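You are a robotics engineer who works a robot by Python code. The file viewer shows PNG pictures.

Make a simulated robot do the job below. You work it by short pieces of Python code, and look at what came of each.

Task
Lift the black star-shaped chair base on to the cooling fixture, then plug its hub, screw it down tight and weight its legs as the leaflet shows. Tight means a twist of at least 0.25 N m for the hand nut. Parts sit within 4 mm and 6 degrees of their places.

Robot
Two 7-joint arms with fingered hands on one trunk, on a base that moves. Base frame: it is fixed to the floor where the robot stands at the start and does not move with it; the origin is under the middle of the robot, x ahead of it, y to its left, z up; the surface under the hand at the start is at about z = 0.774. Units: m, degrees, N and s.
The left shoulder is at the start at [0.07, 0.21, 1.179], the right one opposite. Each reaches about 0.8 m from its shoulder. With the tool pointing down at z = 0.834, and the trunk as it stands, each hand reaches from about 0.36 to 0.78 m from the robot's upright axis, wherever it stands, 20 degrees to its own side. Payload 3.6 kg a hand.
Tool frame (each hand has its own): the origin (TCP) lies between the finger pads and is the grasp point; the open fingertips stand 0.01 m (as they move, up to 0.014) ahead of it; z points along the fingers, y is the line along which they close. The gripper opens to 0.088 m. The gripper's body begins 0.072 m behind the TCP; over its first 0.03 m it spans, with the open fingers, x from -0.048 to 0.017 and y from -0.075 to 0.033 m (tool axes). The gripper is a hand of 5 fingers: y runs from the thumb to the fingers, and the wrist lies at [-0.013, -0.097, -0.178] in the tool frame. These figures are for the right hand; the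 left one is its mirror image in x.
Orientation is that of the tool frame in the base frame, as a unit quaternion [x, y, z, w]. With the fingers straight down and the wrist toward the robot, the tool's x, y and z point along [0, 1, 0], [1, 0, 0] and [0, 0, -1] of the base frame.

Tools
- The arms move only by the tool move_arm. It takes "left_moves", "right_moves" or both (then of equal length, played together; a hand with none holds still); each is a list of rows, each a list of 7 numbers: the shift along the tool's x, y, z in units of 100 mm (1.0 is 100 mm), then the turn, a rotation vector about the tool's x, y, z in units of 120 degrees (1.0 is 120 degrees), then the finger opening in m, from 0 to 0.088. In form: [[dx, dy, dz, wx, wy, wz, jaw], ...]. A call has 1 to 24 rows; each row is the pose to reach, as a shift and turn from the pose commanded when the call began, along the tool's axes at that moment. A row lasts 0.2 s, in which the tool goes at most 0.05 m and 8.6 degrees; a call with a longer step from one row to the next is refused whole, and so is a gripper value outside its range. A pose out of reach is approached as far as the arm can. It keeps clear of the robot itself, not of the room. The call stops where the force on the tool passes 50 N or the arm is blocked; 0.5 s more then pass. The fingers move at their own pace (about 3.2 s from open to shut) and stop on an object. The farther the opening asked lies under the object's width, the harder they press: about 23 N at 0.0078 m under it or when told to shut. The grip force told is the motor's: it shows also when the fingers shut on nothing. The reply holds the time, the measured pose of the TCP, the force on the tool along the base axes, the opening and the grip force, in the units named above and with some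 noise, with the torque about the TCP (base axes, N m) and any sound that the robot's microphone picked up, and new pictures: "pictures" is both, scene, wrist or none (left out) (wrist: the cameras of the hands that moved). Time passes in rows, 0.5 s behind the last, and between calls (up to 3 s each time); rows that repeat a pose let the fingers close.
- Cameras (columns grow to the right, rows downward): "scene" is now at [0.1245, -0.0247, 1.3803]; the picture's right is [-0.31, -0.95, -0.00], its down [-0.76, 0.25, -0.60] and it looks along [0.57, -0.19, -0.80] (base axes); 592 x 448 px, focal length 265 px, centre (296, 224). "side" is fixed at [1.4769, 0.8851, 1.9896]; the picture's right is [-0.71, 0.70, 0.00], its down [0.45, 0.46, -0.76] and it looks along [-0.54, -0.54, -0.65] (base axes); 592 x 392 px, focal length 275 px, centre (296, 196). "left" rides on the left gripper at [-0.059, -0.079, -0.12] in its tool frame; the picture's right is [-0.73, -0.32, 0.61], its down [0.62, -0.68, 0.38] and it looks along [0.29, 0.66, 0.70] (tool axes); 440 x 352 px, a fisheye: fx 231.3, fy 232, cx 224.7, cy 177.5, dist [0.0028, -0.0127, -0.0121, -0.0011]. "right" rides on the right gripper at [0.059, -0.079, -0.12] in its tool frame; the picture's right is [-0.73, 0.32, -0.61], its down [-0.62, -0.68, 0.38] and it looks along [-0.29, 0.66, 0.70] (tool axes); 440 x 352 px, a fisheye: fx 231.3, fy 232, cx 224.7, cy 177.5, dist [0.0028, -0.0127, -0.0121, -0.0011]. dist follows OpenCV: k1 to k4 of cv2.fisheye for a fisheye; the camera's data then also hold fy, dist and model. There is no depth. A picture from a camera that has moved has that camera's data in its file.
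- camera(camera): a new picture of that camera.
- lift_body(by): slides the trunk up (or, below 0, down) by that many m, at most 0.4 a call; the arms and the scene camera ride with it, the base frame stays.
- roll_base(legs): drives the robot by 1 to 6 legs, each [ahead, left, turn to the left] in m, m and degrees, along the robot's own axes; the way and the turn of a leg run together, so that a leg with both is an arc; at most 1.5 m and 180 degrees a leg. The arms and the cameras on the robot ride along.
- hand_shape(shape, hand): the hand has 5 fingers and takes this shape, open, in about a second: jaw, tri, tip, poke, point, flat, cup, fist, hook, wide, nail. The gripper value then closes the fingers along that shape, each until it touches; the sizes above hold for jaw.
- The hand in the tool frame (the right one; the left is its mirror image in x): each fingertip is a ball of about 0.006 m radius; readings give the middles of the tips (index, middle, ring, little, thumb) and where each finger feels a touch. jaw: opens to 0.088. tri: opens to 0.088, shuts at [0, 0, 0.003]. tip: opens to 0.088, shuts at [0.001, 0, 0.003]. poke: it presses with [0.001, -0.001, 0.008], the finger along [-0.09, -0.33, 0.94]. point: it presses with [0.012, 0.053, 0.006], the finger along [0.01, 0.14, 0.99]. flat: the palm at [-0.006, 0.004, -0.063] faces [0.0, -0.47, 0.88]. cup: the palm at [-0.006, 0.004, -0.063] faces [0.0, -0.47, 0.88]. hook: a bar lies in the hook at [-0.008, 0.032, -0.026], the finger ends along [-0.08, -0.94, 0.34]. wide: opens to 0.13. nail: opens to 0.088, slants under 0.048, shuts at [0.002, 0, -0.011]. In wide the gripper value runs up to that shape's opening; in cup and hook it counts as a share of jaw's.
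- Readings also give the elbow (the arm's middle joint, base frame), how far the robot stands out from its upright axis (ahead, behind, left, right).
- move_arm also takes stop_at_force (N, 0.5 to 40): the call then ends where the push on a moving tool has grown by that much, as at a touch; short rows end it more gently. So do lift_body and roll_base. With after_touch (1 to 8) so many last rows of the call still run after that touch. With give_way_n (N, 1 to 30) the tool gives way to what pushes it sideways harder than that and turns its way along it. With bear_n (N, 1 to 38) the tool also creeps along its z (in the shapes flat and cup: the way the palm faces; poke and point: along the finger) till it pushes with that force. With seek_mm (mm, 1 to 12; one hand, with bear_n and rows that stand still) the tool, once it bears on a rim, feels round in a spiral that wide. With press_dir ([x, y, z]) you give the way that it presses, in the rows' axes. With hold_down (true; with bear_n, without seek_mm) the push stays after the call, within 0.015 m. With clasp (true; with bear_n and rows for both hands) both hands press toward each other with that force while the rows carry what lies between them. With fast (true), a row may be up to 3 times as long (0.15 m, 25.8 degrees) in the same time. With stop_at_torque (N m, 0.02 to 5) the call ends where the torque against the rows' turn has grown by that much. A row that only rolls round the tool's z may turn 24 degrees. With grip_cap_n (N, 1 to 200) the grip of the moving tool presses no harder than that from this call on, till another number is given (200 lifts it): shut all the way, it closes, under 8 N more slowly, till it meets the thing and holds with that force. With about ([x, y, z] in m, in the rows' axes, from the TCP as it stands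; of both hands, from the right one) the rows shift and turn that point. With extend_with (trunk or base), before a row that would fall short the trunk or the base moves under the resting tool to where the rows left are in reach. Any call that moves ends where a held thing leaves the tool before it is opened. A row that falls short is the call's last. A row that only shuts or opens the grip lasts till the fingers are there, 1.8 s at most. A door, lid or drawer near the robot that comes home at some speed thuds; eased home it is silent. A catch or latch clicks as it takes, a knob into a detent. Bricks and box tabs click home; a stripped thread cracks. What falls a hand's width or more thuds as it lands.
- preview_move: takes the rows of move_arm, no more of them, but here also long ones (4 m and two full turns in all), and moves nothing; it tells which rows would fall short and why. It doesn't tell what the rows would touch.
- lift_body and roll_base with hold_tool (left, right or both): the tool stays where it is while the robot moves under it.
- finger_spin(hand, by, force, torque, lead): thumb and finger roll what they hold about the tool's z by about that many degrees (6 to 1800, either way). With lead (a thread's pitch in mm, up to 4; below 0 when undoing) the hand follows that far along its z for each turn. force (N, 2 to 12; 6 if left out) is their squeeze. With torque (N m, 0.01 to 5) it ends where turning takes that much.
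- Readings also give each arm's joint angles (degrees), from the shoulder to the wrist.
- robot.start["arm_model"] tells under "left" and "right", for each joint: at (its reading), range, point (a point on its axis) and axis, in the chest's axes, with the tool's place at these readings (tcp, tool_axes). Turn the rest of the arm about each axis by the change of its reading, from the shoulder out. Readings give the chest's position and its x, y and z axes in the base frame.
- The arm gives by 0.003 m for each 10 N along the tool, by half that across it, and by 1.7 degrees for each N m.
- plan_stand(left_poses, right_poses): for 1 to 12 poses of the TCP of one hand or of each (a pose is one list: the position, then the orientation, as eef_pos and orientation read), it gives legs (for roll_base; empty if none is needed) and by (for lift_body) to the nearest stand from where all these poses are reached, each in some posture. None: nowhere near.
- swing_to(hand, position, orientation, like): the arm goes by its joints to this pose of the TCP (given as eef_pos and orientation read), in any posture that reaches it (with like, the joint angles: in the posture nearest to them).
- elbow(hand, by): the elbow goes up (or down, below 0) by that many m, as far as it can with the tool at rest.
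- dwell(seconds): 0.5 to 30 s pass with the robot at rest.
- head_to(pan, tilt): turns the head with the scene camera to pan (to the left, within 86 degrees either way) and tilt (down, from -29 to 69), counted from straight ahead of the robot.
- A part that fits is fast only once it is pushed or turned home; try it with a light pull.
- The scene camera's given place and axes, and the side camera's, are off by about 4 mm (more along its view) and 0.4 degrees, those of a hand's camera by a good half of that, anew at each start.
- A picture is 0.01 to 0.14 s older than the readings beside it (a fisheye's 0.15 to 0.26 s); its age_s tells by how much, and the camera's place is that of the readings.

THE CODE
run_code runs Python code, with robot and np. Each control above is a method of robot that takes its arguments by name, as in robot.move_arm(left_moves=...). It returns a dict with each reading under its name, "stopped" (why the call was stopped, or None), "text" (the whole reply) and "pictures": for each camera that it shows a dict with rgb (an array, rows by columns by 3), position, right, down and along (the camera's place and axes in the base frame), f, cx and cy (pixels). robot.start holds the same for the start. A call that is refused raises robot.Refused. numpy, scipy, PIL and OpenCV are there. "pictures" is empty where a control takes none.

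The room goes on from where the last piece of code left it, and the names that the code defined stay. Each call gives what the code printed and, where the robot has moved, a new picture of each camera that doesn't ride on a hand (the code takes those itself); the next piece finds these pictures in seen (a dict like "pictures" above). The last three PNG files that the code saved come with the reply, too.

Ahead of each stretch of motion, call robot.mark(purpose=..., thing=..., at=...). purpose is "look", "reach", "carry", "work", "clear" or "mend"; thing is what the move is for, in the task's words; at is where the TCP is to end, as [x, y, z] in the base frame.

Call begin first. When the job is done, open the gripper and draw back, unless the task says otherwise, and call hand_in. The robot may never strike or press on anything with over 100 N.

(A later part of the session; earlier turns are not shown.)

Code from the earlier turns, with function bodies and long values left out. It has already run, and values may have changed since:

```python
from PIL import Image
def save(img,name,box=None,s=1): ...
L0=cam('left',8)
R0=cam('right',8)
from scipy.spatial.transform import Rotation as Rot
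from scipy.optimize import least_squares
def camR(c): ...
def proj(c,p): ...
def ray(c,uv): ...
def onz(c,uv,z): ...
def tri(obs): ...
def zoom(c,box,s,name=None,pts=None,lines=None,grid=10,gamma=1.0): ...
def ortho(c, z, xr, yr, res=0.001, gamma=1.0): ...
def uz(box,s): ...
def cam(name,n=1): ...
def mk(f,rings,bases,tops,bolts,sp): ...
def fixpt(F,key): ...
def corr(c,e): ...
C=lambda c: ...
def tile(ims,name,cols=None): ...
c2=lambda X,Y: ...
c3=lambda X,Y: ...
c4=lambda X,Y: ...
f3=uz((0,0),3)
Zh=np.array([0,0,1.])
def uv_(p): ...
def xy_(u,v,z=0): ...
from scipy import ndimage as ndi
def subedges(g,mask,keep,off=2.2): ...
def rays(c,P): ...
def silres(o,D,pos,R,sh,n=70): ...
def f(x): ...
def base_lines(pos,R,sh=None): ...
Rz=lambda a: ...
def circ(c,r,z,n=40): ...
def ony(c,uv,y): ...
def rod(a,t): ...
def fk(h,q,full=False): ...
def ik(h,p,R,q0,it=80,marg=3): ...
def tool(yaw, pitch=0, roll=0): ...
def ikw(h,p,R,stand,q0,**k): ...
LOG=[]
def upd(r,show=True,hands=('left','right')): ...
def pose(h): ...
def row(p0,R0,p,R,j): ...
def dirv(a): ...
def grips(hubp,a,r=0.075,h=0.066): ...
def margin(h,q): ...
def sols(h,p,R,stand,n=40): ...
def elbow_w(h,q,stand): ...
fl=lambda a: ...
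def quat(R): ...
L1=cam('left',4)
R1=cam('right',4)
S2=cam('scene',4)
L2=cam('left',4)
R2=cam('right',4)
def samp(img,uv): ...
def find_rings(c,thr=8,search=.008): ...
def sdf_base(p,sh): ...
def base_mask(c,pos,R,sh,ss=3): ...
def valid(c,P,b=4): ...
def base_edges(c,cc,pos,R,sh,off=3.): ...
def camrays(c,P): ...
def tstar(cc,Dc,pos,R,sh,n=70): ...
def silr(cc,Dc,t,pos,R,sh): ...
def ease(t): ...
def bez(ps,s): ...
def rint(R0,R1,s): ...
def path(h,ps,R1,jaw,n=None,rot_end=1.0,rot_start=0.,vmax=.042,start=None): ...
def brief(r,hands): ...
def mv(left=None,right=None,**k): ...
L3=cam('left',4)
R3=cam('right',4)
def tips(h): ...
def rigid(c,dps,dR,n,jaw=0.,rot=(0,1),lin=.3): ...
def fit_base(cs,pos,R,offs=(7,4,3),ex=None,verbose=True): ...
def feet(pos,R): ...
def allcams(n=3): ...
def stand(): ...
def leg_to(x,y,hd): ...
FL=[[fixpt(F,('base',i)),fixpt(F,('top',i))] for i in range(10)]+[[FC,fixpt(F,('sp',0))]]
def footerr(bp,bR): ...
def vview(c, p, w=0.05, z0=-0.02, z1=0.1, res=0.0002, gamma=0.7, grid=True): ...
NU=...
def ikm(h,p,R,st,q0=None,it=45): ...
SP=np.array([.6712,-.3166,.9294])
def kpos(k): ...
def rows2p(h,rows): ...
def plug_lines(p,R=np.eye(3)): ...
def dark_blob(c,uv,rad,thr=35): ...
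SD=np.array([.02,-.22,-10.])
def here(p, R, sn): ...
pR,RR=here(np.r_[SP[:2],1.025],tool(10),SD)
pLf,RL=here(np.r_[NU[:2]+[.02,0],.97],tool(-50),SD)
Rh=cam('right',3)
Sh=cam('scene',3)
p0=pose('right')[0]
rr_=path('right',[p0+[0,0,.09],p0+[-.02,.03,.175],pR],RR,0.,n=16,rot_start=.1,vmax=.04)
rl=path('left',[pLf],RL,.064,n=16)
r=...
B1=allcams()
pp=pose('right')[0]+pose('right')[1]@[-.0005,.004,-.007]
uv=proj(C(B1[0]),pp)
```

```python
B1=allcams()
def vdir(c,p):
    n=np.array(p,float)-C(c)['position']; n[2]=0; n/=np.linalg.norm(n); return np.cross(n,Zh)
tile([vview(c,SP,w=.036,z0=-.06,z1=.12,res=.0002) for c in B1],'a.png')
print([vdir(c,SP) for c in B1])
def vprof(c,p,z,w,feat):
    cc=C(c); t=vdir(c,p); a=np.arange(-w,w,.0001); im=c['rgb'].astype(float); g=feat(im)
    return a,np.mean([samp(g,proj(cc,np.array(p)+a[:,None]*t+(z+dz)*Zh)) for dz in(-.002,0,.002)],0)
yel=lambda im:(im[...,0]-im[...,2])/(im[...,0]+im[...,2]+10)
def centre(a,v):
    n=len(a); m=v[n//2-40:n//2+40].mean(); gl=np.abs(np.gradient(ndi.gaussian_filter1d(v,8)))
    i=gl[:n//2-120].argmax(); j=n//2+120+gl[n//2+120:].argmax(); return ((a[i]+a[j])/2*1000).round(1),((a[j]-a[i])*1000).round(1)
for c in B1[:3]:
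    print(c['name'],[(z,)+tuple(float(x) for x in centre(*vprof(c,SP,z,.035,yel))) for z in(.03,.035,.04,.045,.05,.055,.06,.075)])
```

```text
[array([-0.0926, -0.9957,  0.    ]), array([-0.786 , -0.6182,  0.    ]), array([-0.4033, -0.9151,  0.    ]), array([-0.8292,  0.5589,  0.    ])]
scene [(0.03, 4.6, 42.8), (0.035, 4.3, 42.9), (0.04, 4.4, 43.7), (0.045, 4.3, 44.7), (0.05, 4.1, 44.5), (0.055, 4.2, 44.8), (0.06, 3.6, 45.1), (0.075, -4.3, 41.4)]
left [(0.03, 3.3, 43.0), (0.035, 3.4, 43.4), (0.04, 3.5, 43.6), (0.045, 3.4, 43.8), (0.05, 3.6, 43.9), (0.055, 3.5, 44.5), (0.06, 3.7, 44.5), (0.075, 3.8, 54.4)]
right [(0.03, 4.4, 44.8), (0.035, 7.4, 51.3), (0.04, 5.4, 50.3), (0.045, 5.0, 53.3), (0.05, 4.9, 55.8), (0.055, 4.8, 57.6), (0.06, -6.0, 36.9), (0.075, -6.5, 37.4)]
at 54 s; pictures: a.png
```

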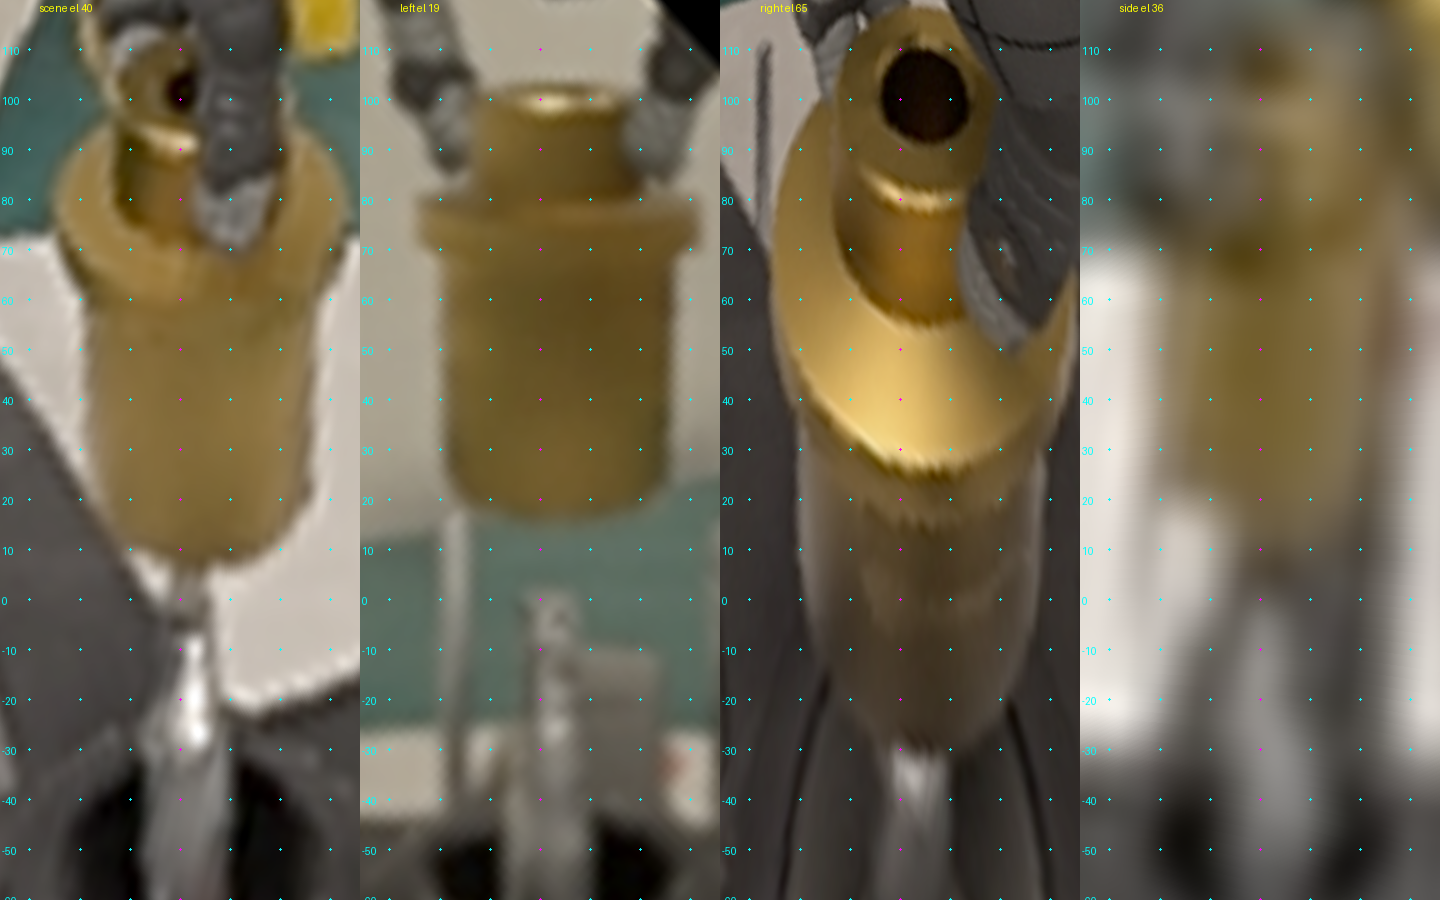

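```python
p0,R0_=pose('right'); p1=p0+[.0005,.0022,0]
rows=[row(p0,R0_,p1+[0,0,-z],R0_,0.) for z in(.004,.012,.022,.035,.05,.065,.08,.095,.11,.12,.126,.13,.133)]
r=mv(right=rows,stop_at_force=7)
B2=allcams()
tile([vview(c,SP,w=.036,z0=-.09,z1=.06,res=.0002) for c in B2],'a.png')
zoom(C(B2[2]),(110,130,290,330),4,'r.png',gamma=.7,grid=0)
```

```text
t 60.2 stopped: stopped in row 13 (right hand): the force on the tool changed by as much as was asked; the commanded pose now lies on the row's line, as far along as the tool got chest [0.0211, -0.2158, 1.1779]
  right [ 0.6656 -0.3159  0.9001] yaw 10.23 z [ 0.006 -0.002 -1.   ] F [-1.1, -0.7, -4.4] T [-0.05, 0.03, 0.0] open 0.0263 grip 22.9 q [91.2, 9.9, -112.7, 65.5, 70.5, -41.7, 51.1]
   right_touch : [[0.0063, 0.0194, 0.0028], [-0.006, 0.0204, 0.0027], None, None, [-0.0004, -0.0142, 0.0017]]
   right joints allow a turn about the tool's z of : [70.0, -60.0]
   stopped in row 13 (right hand) : the force on the tool changed by as much as was asked; the commanded pose now lies on the row's line, as far along as the tool got
at 60 s; pictures: scene, side, a.png, r.png
```

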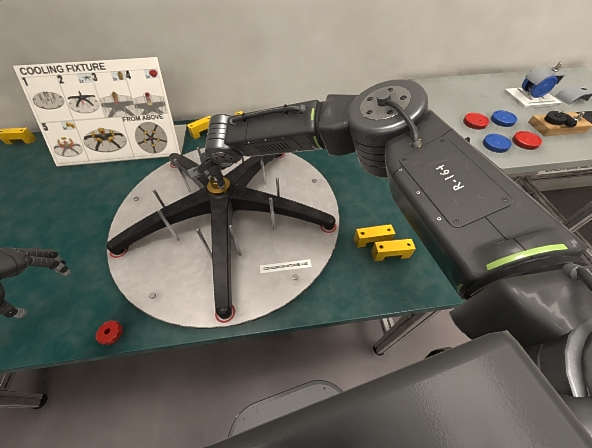

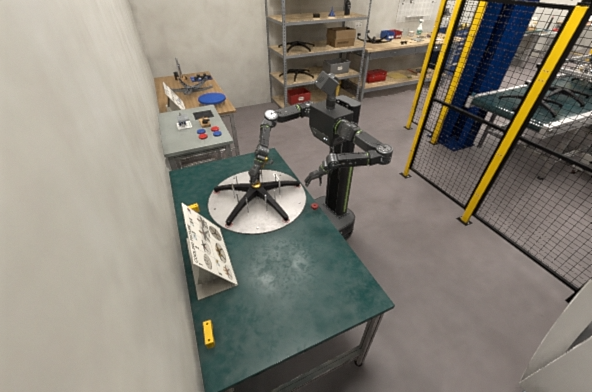

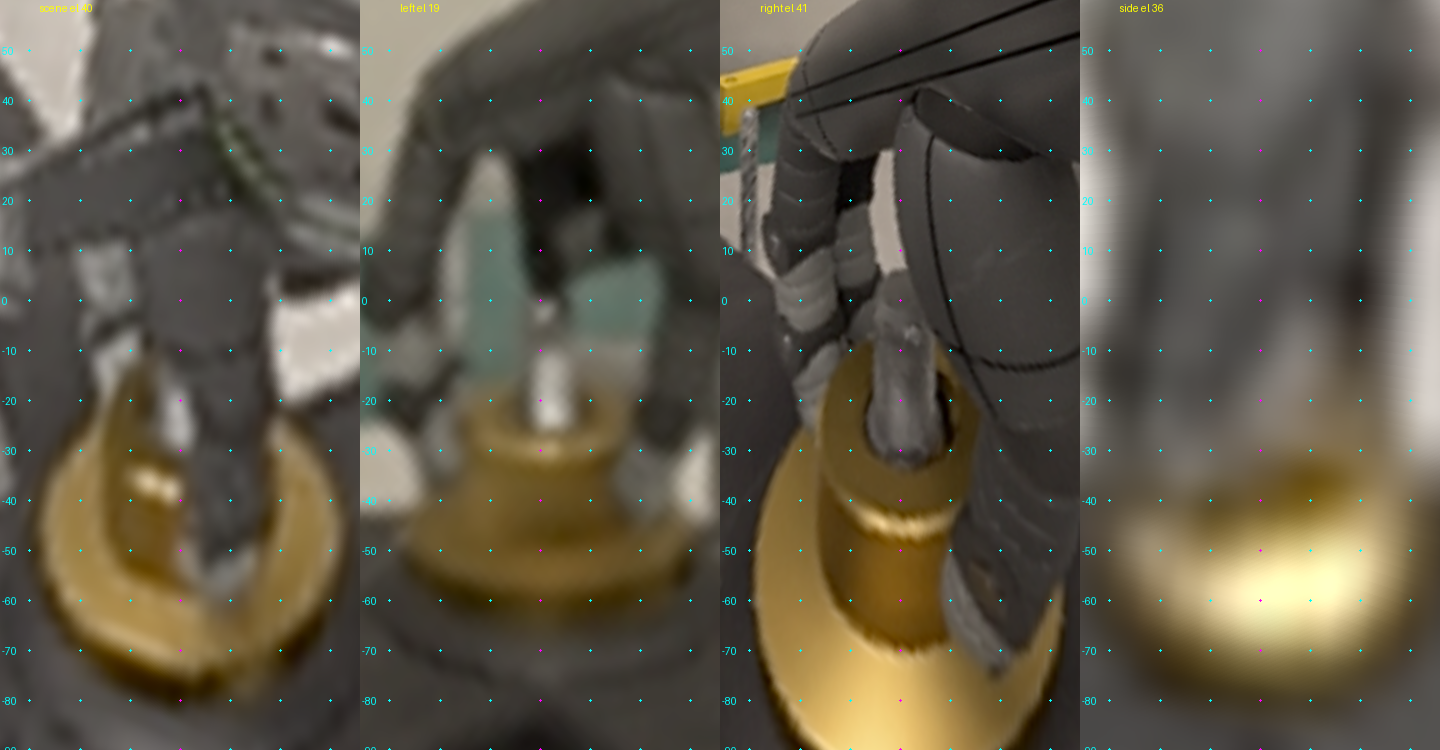

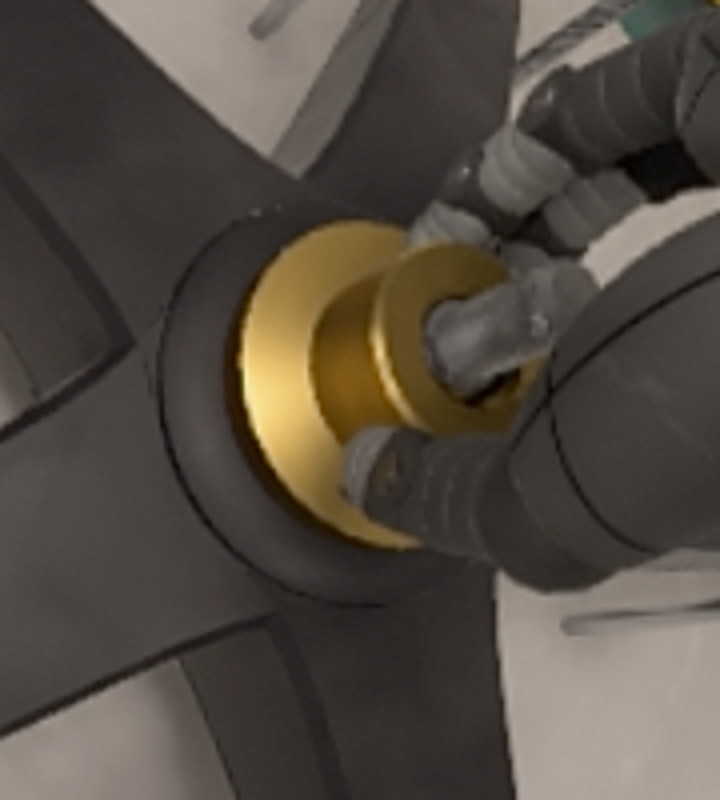

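```python
PARK=np.array([.49,-.50,.95])
robot.mark(purpose='clear',thing='hub plug',at=fl(PARK))
p0,R0_=pose('right')
r=mv(right=[row(p0,R0_,p0+[.002,0,-.001],R0_,.052)]*3)
p0=pose('right')[0]
NU=onz(C(B1[1]),f3(979,764),.788); print(NU)
gN=NU+[0,0,-.0045]
rr_=path('right',[p0+[0,0,.09],p0+[-.03,-.03,.11],PARK+[.03,.03,.02],PARK],tool(5),.052,n=12)
print(rows2p('right',rr_))
r=mv(right=rr_)
robot.mark(purpose='reach',thing='hand nut',at=fl(gN))
r=upd(robot.hand_shape(shape='tip',hand='left'),False); print(r['left_fingertips'])
B3=allcams()
r=mv(left=path('left',[gN+[0,0,.1],gN+[0,0,.035]],tool(-50),.064,n=8))
B4=allcams()
def nut_lines(p,R=np.eye(3)): return [circ((0,0),r_,z_)@R.T+p for r_,z_ in[(.006,0),(.0235,0),(.0235,-.015),(.012,-.026)]]
zoom(C(B4[1]),(150,130,350,330),4,'l.png',gamma=.7,grid=10,lines=nut_lines(NU),pts=tips('left'))
tile([vview(c,SP,w=.036,z0=-.09,z1=.03,res=.0002) for c in B3],'a.png')
```

```text
t 61.4 stopped: None chest [0.0204, -0.2161, 1.1776]
  right [ 0.6676 -0.315   0.8982] yaw 10.14 z [ 0.006 -0.002 -1.   ] F [0.3, -0.5, 0.8] T [0.01, -0.02, 0.03] open 0.054 grip 0.0 q [90.8, 9.5, -112.6, 64.5, 70.6, -41.4, 50.6]
   left_mean force : [0.07, 0.11, -0.29]
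   right_mean force : [-0.35, -0.31, 0.78]
   right joints allow a turn about the tool's z of : [70.0, -50.0]
[0.4651 0.0211 0.788 ]
[[ 0.6674 -0.3152  0.9098]
 [ 0.6658 -0.3168  0.9286]
 [ 0.6597 -0.3231  0.9522]
 [ 0.6441 -0.3393  0.9726]
 [ 0.6212 -0.3631  0.9818]
 [ 0.5961 -0.3894  0.9829]
 [ 0.5711 -0.4156  0.9795]
 [ 0.5477 -0.4402  0.9738]
 [ 0.527  -0.4618  0.967 ]
 [ 0.51   -0.4795  0.9603]
 [ 0.4975 -0.4923  0.9544]
 [ 0.49   -0.5     0.95  ]]
t 65.1 stopped: None chest [0.0199, -0.2181, 1.1775]
  right [ 0.49   -0.5012  0.9485] yaw 5.27 z [ 0.    -0.003 -1.   ] F [0.3, -0.2, 0.4] T [0.0, -0.02, 0.02] open 0.0516 grip 0.1 q [106.1, 57.8, -119.1, 118.3, 56.9, -48.8, 60.2]
   right joints allow a turn about the tool's z of : [110.0, -120.0]
[[-0.001, 0.0486, 0.002], [0.0077, -0.0032, -0.0361], [0.0216, -0.0058, -0.0444], [0.0314, -0.0079, -0.0468], [0.0, -0.0504, 0.0008]]
t 69.3 stopped: None chest [0.02, -0.2181, 1.1775]
  left [0.4648 0.0216 0.8195] yaw -50.38 z [ 0.001 -0.002 -1.   ] F [-0.4, 0.4, 0.1] T [-0.01, 0.0, -0.01] open 0.0636 grip 0.1 q [91.1, 84.0, -127.8, 117.0, 74.4, -20.6, -4.4]
   left joints allow a turn about the tool's z of : [0.0, 0.0]
at 69 s; pictures: scene, side, l.png, a.png
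```

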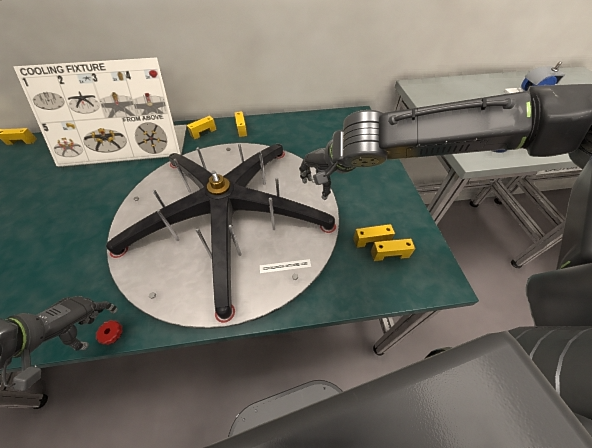

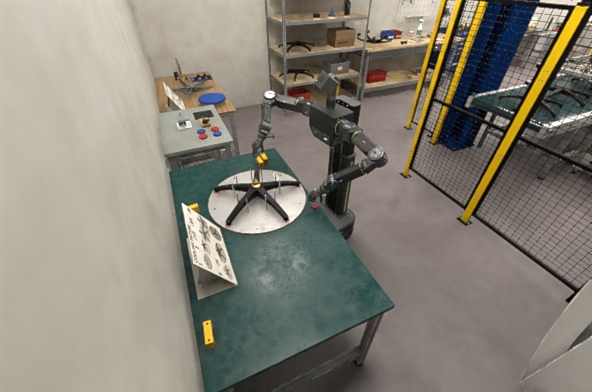

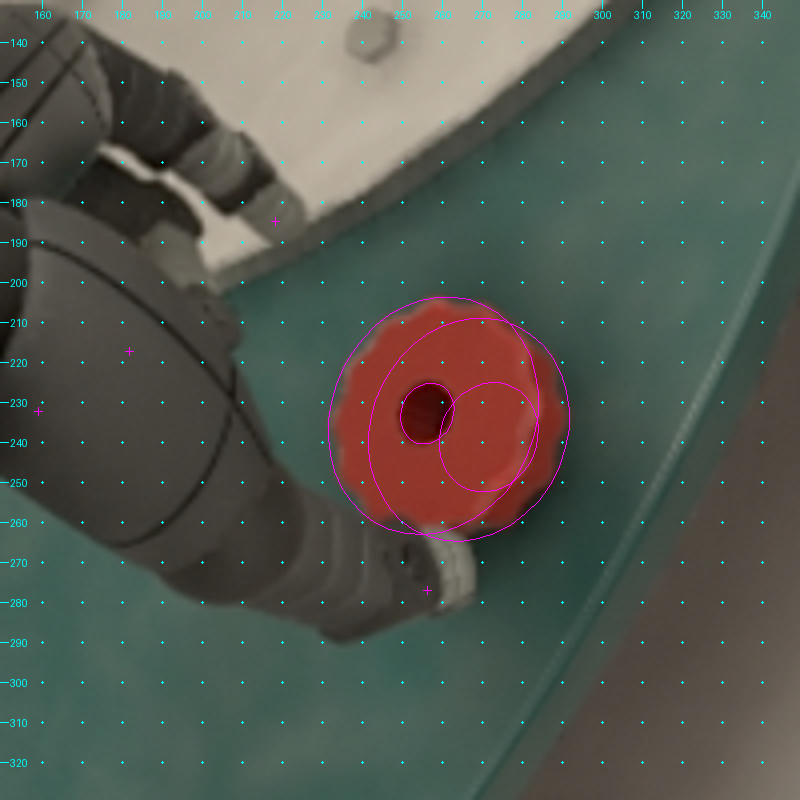

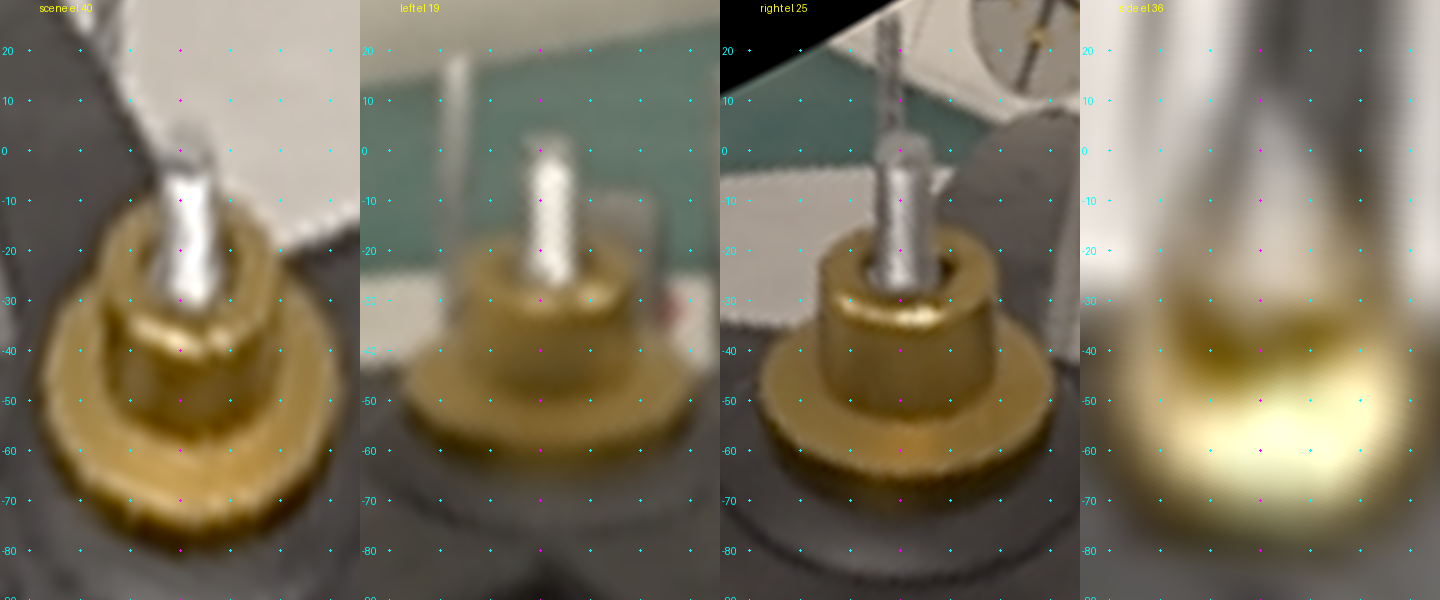

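```python
SP=np.array([.6703,-.3180,.9294])
def lobes(c,p,z):
    cc=C(c); im=c['rgb'].astype(float); red=im[...,0]-im[...,1]; an=np.arange(0,360,1.); 
    v=np.mean([samp(red,proj(cc,np.r_[p[:2],z]+r_*np.c_[np.cos(np.radians(an)),np.sin(np.radians(an)),0*an])) for r_ in np.arange(.02,.027,.0005)],0)
    fs={k:(v*np.exp(1j*k*np.radians(an))).mean() for k in range(8,16)}; k=max(fs,key=lambda k:abs(fs[k]))
    return k,np.degrees(np.angle(fs[k]))/k,abs(fs[k])
print([lobes(c,NU,.785) for c in(B1[1],B3[1],B4[1],S2,L0)])
tile([Image.fromarray(ortho(C(c),.788,(NU[0]-.035,NU[0]+.035),(NU[1]-.035,NU[1]+.035),.00015,.7)) for c in(B3[1],B4[1])],'a.png')
print(onz(C(B4[1]),(255.7,232.3),.788))
```

```text
[(12, np.float64(9.90704471326333), np.float64(3.000916133572411)), (12, np.float64(9.88280322378795), np.float64(2.86072663070867)), (12, np.float64(9.361783475083074), np.float64(3.237713124777382)), (12, np.float64(9.707785523664038), np.float64(3.63319468716158)), (12, np.float64(10.15284037251463), np.float64(1.2771258210030154))]
[0.4656 0.0207 0.788 ]
at 69 s; pictures: a.png
```

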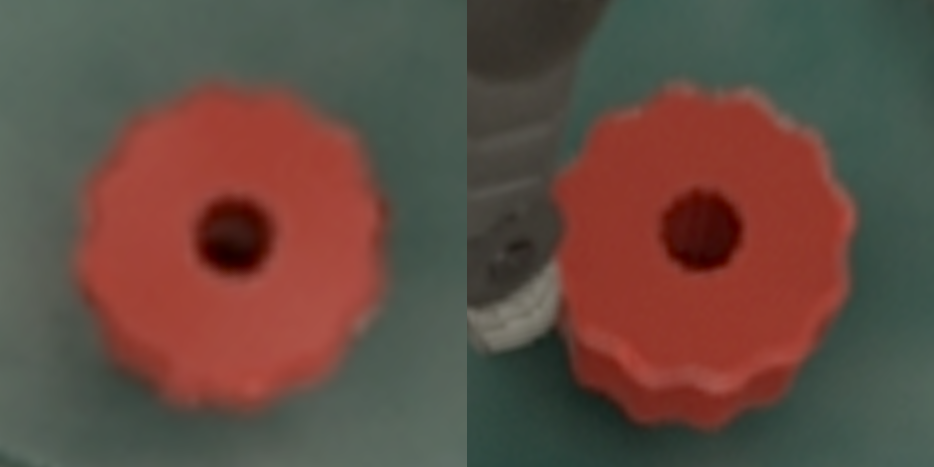

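```python
NU=np.array([.4654,.0209,.788]); gN=NU+[0,0,-.0042]
rl=path('left',[gN+[0,0,.02],gN],tool(-35.2),.058,n=5,rot_end=.7)
pv=robot.preview_move(left_moves=rl)['text'].split('\n')[0]; print(pv)
def nut_hole(c,uv,rad=22):
    im=c['rgb'].astype(float); yy,xx=np.mgrid[:im.shape[0],:im.shape[1]]
    m=(im[...,0]<75)&(im[...,1]<14)&(im[...,0]>1.8*im[...,1])&(np.hypot(xx-uv[0],yy-uv[1])<rad)
    lab,n=ndi.label(m)
    if n==0: return None
    m=lab==1+np.argmax(ndi.sum(m,lab,range(1,n+1)))
    return np.array([xx[m].mean(),yy[m].mean()]) if m.sum()>60 else None
if pv.startswith('every'):
    r=mv(left=rl); Lg=cam('left',3); b_=nut_hole(Lg,proj(C(Lg),NU)); q_=None if b_ is None else onz(C(Lg),b_,.788); print(b_,q_)
    if q_ is not None and np.linalg.norm(q_-NU)<.004:
        gN=(q_+NU)/2+[0,0,-.0042]
        r=mv(left=[row(*pose('left'),gN,tool(-35.2),0.)]*4,grip_cap_n=12); print(r['left_fingertips'])
    Lg2=cam('left',3)
    tile([zoom(C(c),(160,140,320,300),4.5,gamma=.7,grid=10,lines=nut_lines(NU)) for c in(Lg,Lg2)],'a.png')
```

```text
every row is in reach
t 71.0 stopped: None chest [0.02, -0.2182, 1.1775]
  left [0.4666 0.0217 0.7832] yaw -34.82 z [-0.001 -0.007 -1.   ] F [-0.5, -0.6, 0.0] T [-0.01, 0.01, 0.01] open 0.0595 grip 0.1 q [76.0, 80.6, -120.0, 117.2, 28.3, -21.6, 50.8]
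   left joints allow a turn about the tool's z of : [0.0, -70.0]
[227.5212 222.322 ] [0.4668 0.0216 0.788 ]
t 72.3 stopped: None chest [0.02, -0.2181, 1.1775]
  left [0.4656 0.0208 0.7843] yaw -35.07 z [-0.004  0.007 -1.   ] F [-0.3, 0.3, -0.1] T [-0.01, 0.02, -0.01] open 0.0416 grip 12.0 q [76.5, 80.6, -120.2, 117.5, 29.2, -22.6, 49.9]
   left_mean force : [0.05, 0.09, -0.29]
   left_touch : [[-0.0004, 0.0237, 0.0024], None, None, None, [-0.0006, -0.0232, 0.0024]]
   right_mean force : [0.1, 0.08, 0.12]
   left joints allow a turn about the tool's z of : [0.0, -70.0]
[[0.0001, 0.0273, 0.0023], [0.007, -0.003, -0.0404], [0.021, -0.0055, -0.0478], [0.0305, -0.0061, -0.0524], [0.0004, -0.0269, 0.0023]]
at 72 s; pictures: scene, side, a.png
```

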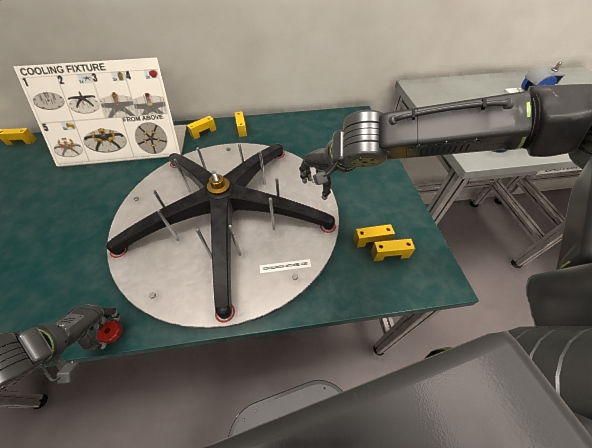

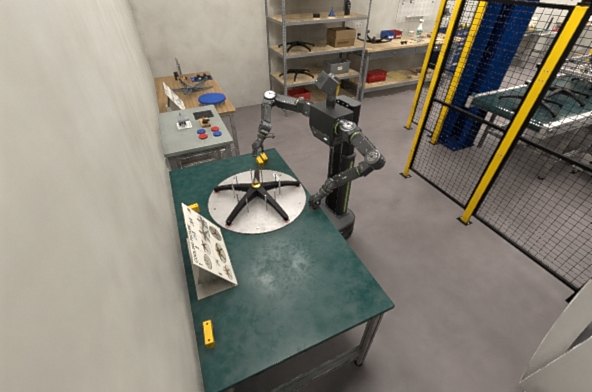

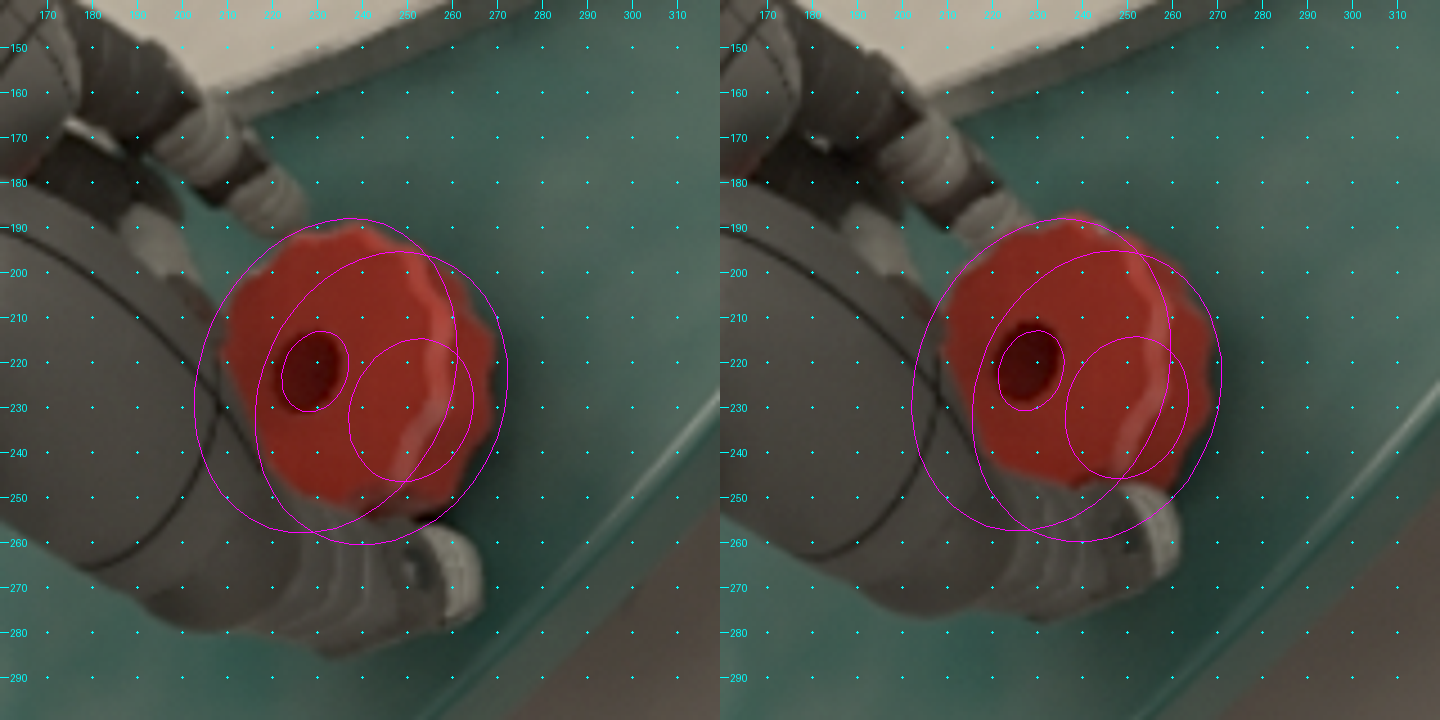

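```python
robot.mark(purpose='carry',thing='hand nut',at=fl(SP+[0,0,.02]))
p0=pose('left')[0]; t_=SP+[0,0,.033]
rl=path('left',[p0+[0,0,.13],p0+[.05,-.08,.23],t_+[-.02,.04,.05],t_],tool(-30),0.,n=16)
print(rows2p('left',rl))
pv=robot.preview_move(left_moves=rl)['text'].split('\n')[0]; print(pv)
if pv.startswith('every'):
    r=mv(left=rl)
    B5=allcams(); tile([vview(c,SP,w=.036,z0=-.06,z1=.07,res=.0002) for c in B5],'a.png'); print([vdir(c,SP) for c in B5])
    zoom(C(B5[1]),(160,140,340,300),4.5,'l.png',gamma=.7,grid=10,lines=nut_lines(pose('left')[0]+[0,0,.0037]))
```

```text
[[ 0.4658  0.0205  0.7974]
 [ 0.4669  0.0187  0.8171]
 [ 0.4699  0.0138  0.8426]
 [ 0.4763  0.0036  0.8721]
 [ 0.4871 -0.0139  0.9026]
 [ 0.5026 -0.0389  0.9306]
 [ 0.5217 -0.0699  0.9538]
 [ 0.5432 -0.1049  0.9712]
 [ 0.5657 -0.1417  0.9829]
 [ 0.5879 -0.1782  0.9896]
 [ 0.6089 -0.2129  0.9918]
 [ 0.6279 -0.2444  0.9903]
 [ 0.644  -0.2716  0.9858]
 [ 0.6567 -0.2934  0.9789]
 [ 0.6656 -0.3091  0.9706]
 [ 0.6703 -0.318   0.9624]]
every row is in reach
t 76.8 stopped: None chest [0.0213, -0.2184, 1.1771]
  left [ 0.6675 -0.3183  0.9632] yaw -30.16 z [ 0.002  0.001 -1.   ] F [0.4, -0.4, -0.1] T [0.01, 0.02, 0.0] open 0.0399 grip 11.7 q [91.8, 17.0, -99.9, 71.0, 69.7, -52.1, 43.7]
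   left_touch : [[0.0004, 0.0243, 0.003], None, None, None, [0.0, -0.0222, 0.0026]]
   left joints allow a turn about the tool's z of : [60.0, -70.0]
[array([-0.0904, -0.9959,  0.    ]), array([ 0.1471, -0.9891,  0.    ]), array([ 0.4648, -0.8854,  0.    ]), array([-0.8292,  0.5589,  0.    ])]
at 77 s; pictures: scene, side, a.png, l.png
```

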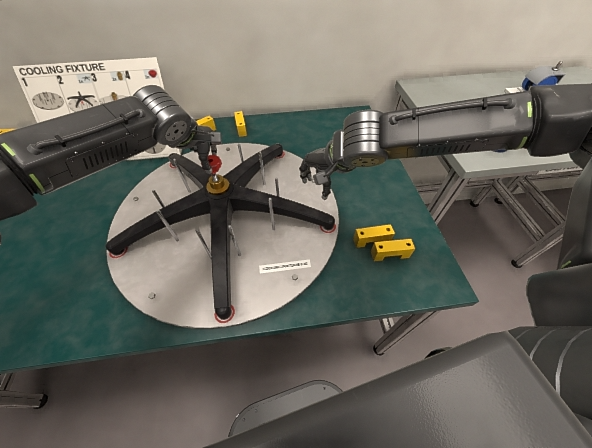

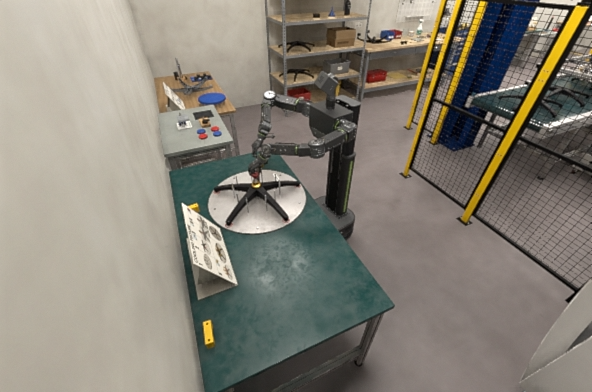

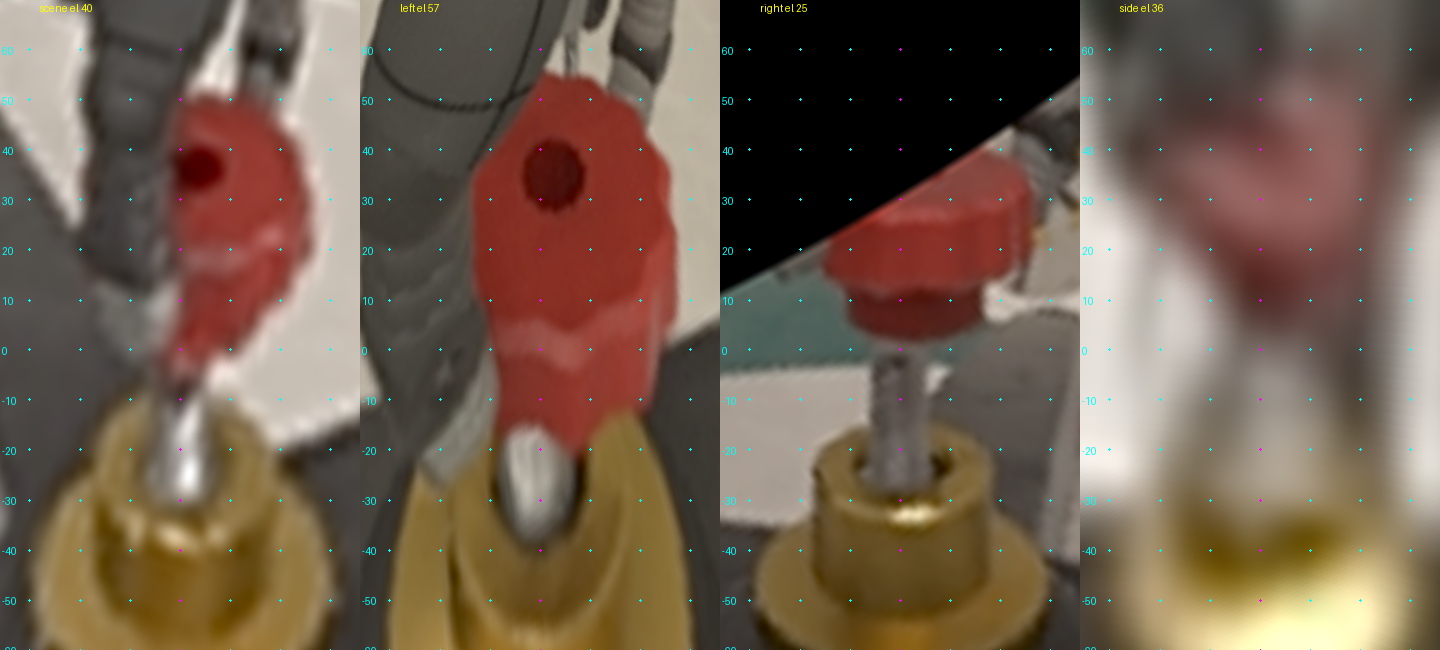

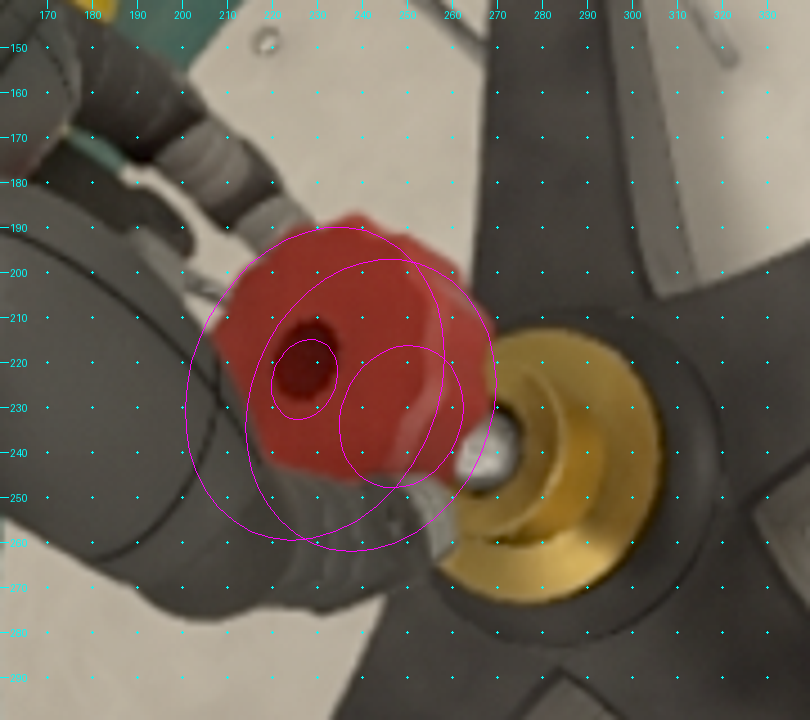

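```python
B6=allcams(); print([np.abs(a_['rgb'].astype(float)-b_['rgb']).mean() for a_,b_ in zip(B5,B6)], [c['age_s'] for c in B6])
def circle_fit(c,p,r_,feat,rng_=.003,angs=(0,360),sign=-1,free_r=False):
    # fit a level circle near p; feat falls (sign -1) going outward
    cc=C(c); g=feat(c['rgb'].astype(float)); an=np.radians(np.arange(angs[0],angs[1],4.)); p=np.array(p,float)
    for it in range(2):
        rs=np.linspace(r_-rng_,r_+rng_,61); U=np.c_[np.cos(an),np.sin(an),0*an]
        v=samp(g,proj(cc,p+rs[None,:,None]*U[:,None])); dv=sign*np.gradient(ndi.gaussian_filter1d(v,4,axis=1),axis=1); i=dv.argmax(1); w=dv.max(1); k=(w>.4*np.median(w))&(i>1)&(i<59)
        Pp=(p+rs[i][:,None]*U)[k]
        f=least_squares(lambda y:np.r_[(np.hypot(Pp[:,0]-y[0],Pp[:,1]-y[1])-y[2])*1000,(y[2]-r_)*(10 if free_r else 1e5)],np.r_[p[:2],r_],loss='cauchy',f_scale=.3,x_scale=1e-3)
        p[:2]=f.x[:2]
    return p,f.x[2],k.sum(),np.median(np.abs(f.fun))
cL=B6[1]
print('collar',circle_fit(cL,[SP[0],SP[1],.8825],.029,yel,angs=(80,280),free_r=True))
print('collar R',circle_fit(B6[2],[SP[0],SP[1],.8825],.029,lambda im:im[...,0]-im[...,2],angs=(100,320),free_r=True))
print('collar S',circle_fit(B6[0],[SP[0],SP[1],.8825],.029,lambda im:im[...,0]-im[...,2],angs=(60,300),free_r=True))
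zt=pose('left')[0][2]+.0037
print('hole',circle_fit(cL,onz(C(cL),(227,219.6),zt),.006,lambda im:im[...,0],sign=1,free_r=True))
print('hole at pick',circle_fit(Lg2,onz(C(Lg2),(228,220),.788),.006,lambda im:im[...,0],sign=1,free_r=True))
tile([vview(c,SP,w=.036,z0=-.08,z1=.07,res=.0002) for c in B6],'a.png')
```

```text
[np.float64(0.5382631515444015), np.float64(1.5594460227272726), np.float64(2.853219696969697), np.float64(0.6065438844456702)] [0.02, 0.187, 0.233, 0.072]
collar (array([ 0.6715, -0.3177,  0.8825]), np.float64(0.030898255693747503), np.int64(50), np.float64(0.13577267449103522))
collar R (array([ 0.6731, -0.3169,  0.8825]), np.float64(0.02925902922056949), np.int64(55), np.float64(0.17406746203278353))
collar S (array([ 0.6714, -0.3187,  0.8825]), np.float64(0.028914405236956053), np.int64(60), np.float64(0.3017792863355788))
hole (array([ 0.6689, -0.3208,  0.9669]), np.float64(0.006123184241386017), np.int64(90), np.float64(0.08131656095938192))
hole at pick (array([0.4669, 0.02  , 0.788 ]), np.float64(0.006144814057251614), np.int64(90), np.float64(0.051364447649865884))
at 77 s; pictures: a.png
```

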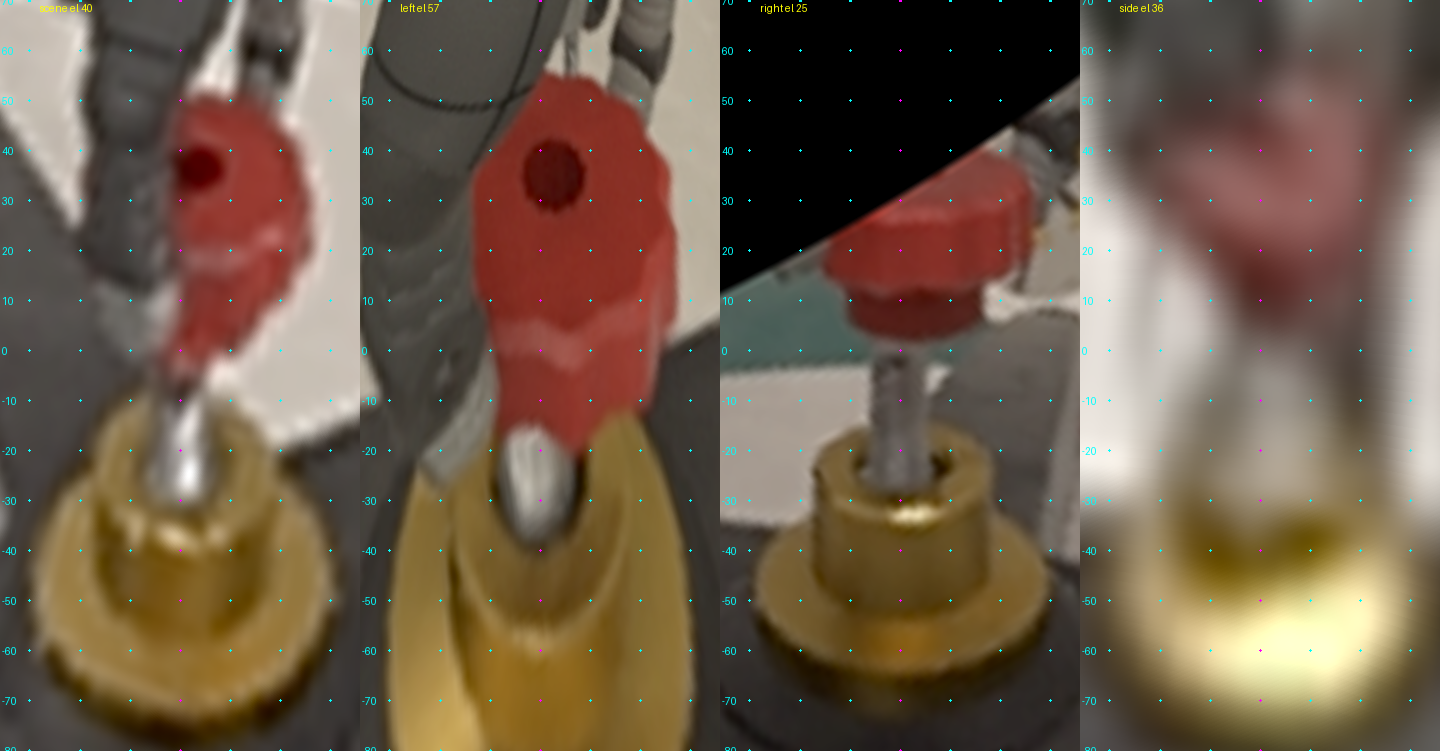

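```python
def rel(c,rd,h):
    p=np.array(rd[h+'_eef_pos']); R=Rot.from_quat(rd[h+'_orientation']).as_matrix()
    return R.T@(c['position']-p)*1000,Rot.from_matrix(R.T@camR(c)).as_euler('xyz',degrees=True)
for c,rd in[(L0,robot.start),(L1,LOG[0]),(L2,LOG[1]),(L3,LOG[2]),(Lg,LOG[-3]),(Lg2,LOG[-2]),(B6[1],LOG[-1])]: print(rel(c,rd,'left'))
for c,rd in[(R0,robot.start),(R1,LOG[0]),(R2,LOG[1]),(R3,LOG[2]),(B6[2],LOG[-1])]: print(rel(c,rd,'right'))
for rd in LOG[-6:]: print(rd['right_eef_pos'],rd['right_orientation'],rd['chest position'],rd['chest axes'][2])
def fkw(rd,h):
    p,R=fk(h,np.array(rd[h+'_joint angles'])); Rc=np.array(rd['chest axes']).T; return Rc@p+rd['chest position']
for rd in LOG[-6:]: print((fkw(rd,'left')-rd['left_eef_pos'])*1000,(fkw(rd,'right')-rd['right_eef_pos'])*1000)
```

```text
(array([ -60.0568,  -78.6774, -118.7784]), array([  28.7504,  -37.4556, -155.7352]))
(array([ -59.277 ,  -77.4321, -121.0679]), array([  28.7514,  -37.1836, -155.9994]))
(array([ -59.6801,  -79.4755, -121.7444]), array([  28.9125,  -37.1845, -156.1841]))
(array([ -59.6353,  -77.6881, -120.8384]), array([  28.9503,  -37.3085, -155.9811]))
(array([ -60.2049,  -78.2206, -120.1934]), array([  28.7823,  -37.6153, -155.7933]))
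(array([ -59.6797,  -78.9932, -119.8632]), array([  29.0313,  -37.4688, -156.161 ]))
(array([ -60.8041,  -77.4267, -119.5828]), array([  28.8773,  -37.3276, -156.116 ]))
(array([  57.1,  -77.9, -120.2]), array([ 28.8624,  37.3139, 156.0407]))
(array([  58.0676,  -79.0131, -118.1427]), array([ 28.8112,  37.5452, 155.8624]))
(array([  57.257 ,  -78.6193, -118.7998]), array([ 28.7982,  37.5881, 155.9013]))
(array([  58.2035,  -78.6009, -119.2968]), array([ 28.7567,  37.4832, 156.0764]))
(array([  57.4049,  -78.2114, -118.1813]), array([ 28.779 ,  37.2776, 156.0584]))
[0.49, -0.5012, 0.9485] [0.674, 0.739, -0.001, 0.001] [0.0199, -0.2181, 1.1775] [0.0022, 0.0001, 1.0]
[0.49, -0.5012, 0.9485] [0.674, 0.739, -0.001, 0.001] [0.0199, -0.2181, 1.1775] [0.0021, 0.0001, 1.0]
[0.4901, -0.5013, 0.9484] [0.674, 0.739, -0.001, 0.001] [0.02, -0.2181, 1.1775] [0.0023, 0.0, 1.0]
[0.4901, -0.5013, 0.9484] [0.674, 0.739, -0.001, 0.001] [0.02, -0.2182, 1.1775] [0.0023, -0.0001, 1.0]
[0.4901, -0.5013, 0.9485] [0.674, 0.739, -0.001, 0.001] [0.02, -0.2181, 1.1775] [0.0023, 0.0, 1.0]
[0.4913, -0.5023, 0.9491] [0.674, 0.739, 0.0, 0.002] [0.0213, -0.2184, 1.1771] [0.0031, -0.0013, 1.0]
[-3.1769  1.395   1.6103] [-1.2622  0.3136  2.1856]
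[-3.185   1.3484  1.6552] [-1.2396  0.3136  2.1659]
[-1.2621  0.5548  0.2046] [-1.2848  0.4362  2.2148]
[-3.1767 -0.8789  0.4276] [-1.075   0.2127  2.2916]
[-2.4721  0.9833  0.0555] [-1.2848  0.4362  2.1148]
[-2.5725  1.0194  0.8577] [-2.3681  2.1061  0.9584]
at 77 s; pictures: none, as the robot has not moved
```

```python
p0,R0_=pose('left'); p1=p0+[.0016,.0027,0]
rows=[row(p0,R0_,p1+[0,0,-z],R0_,0.) for z in(.002,.005,.008,.010,.012,.014,.016,.019,.022,.025,.028,.031,.034)]
r=mv(left=rows,stop_at_force=2.5)
B7=allcams(); tile([vview(c,SP,w=.036,z0=-.06,z1=.06,res=.0002) for c in B7],'a.png')
zoom(C(B7[1]),(160,140,340,300),4.5,'l.png',gamma=.7,grid=10)
```

```text
t 79.8 stopped: stopped in row 12 (left hand): the force on the tool changed by as much as was asked; the commanded pose now lies on the row's line, as far along as the tool got chest [0.0208, -0.2183, 1.1774]
  left [ 0.6704 -0.3152  0.9385] yaw -30.15 z [-0.001  0.002 -1.   ] F [-2.0, 0.2, 0.4] T [-0.02, 0.05, -0.05] open 0.04 grip 11.8 q [89.9, 16.6, -101.7, 69.5, 68.7, -49.2, 44.0]
   left_touch : [[0.0005, 0.0225, 0.0024], None, None, None, [-0.0009, -0.0229, 0.0021]]
   left joints allow a turn about the tool's z of : [60.0, -70.0]
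   stopped in row 12 (left hand) : the force on the tool changed by as much as was asked; the commanded pose now lies on the row's line, as far along as the tool got
at 80 s; pictures: scene, side, a.png, l.png
```

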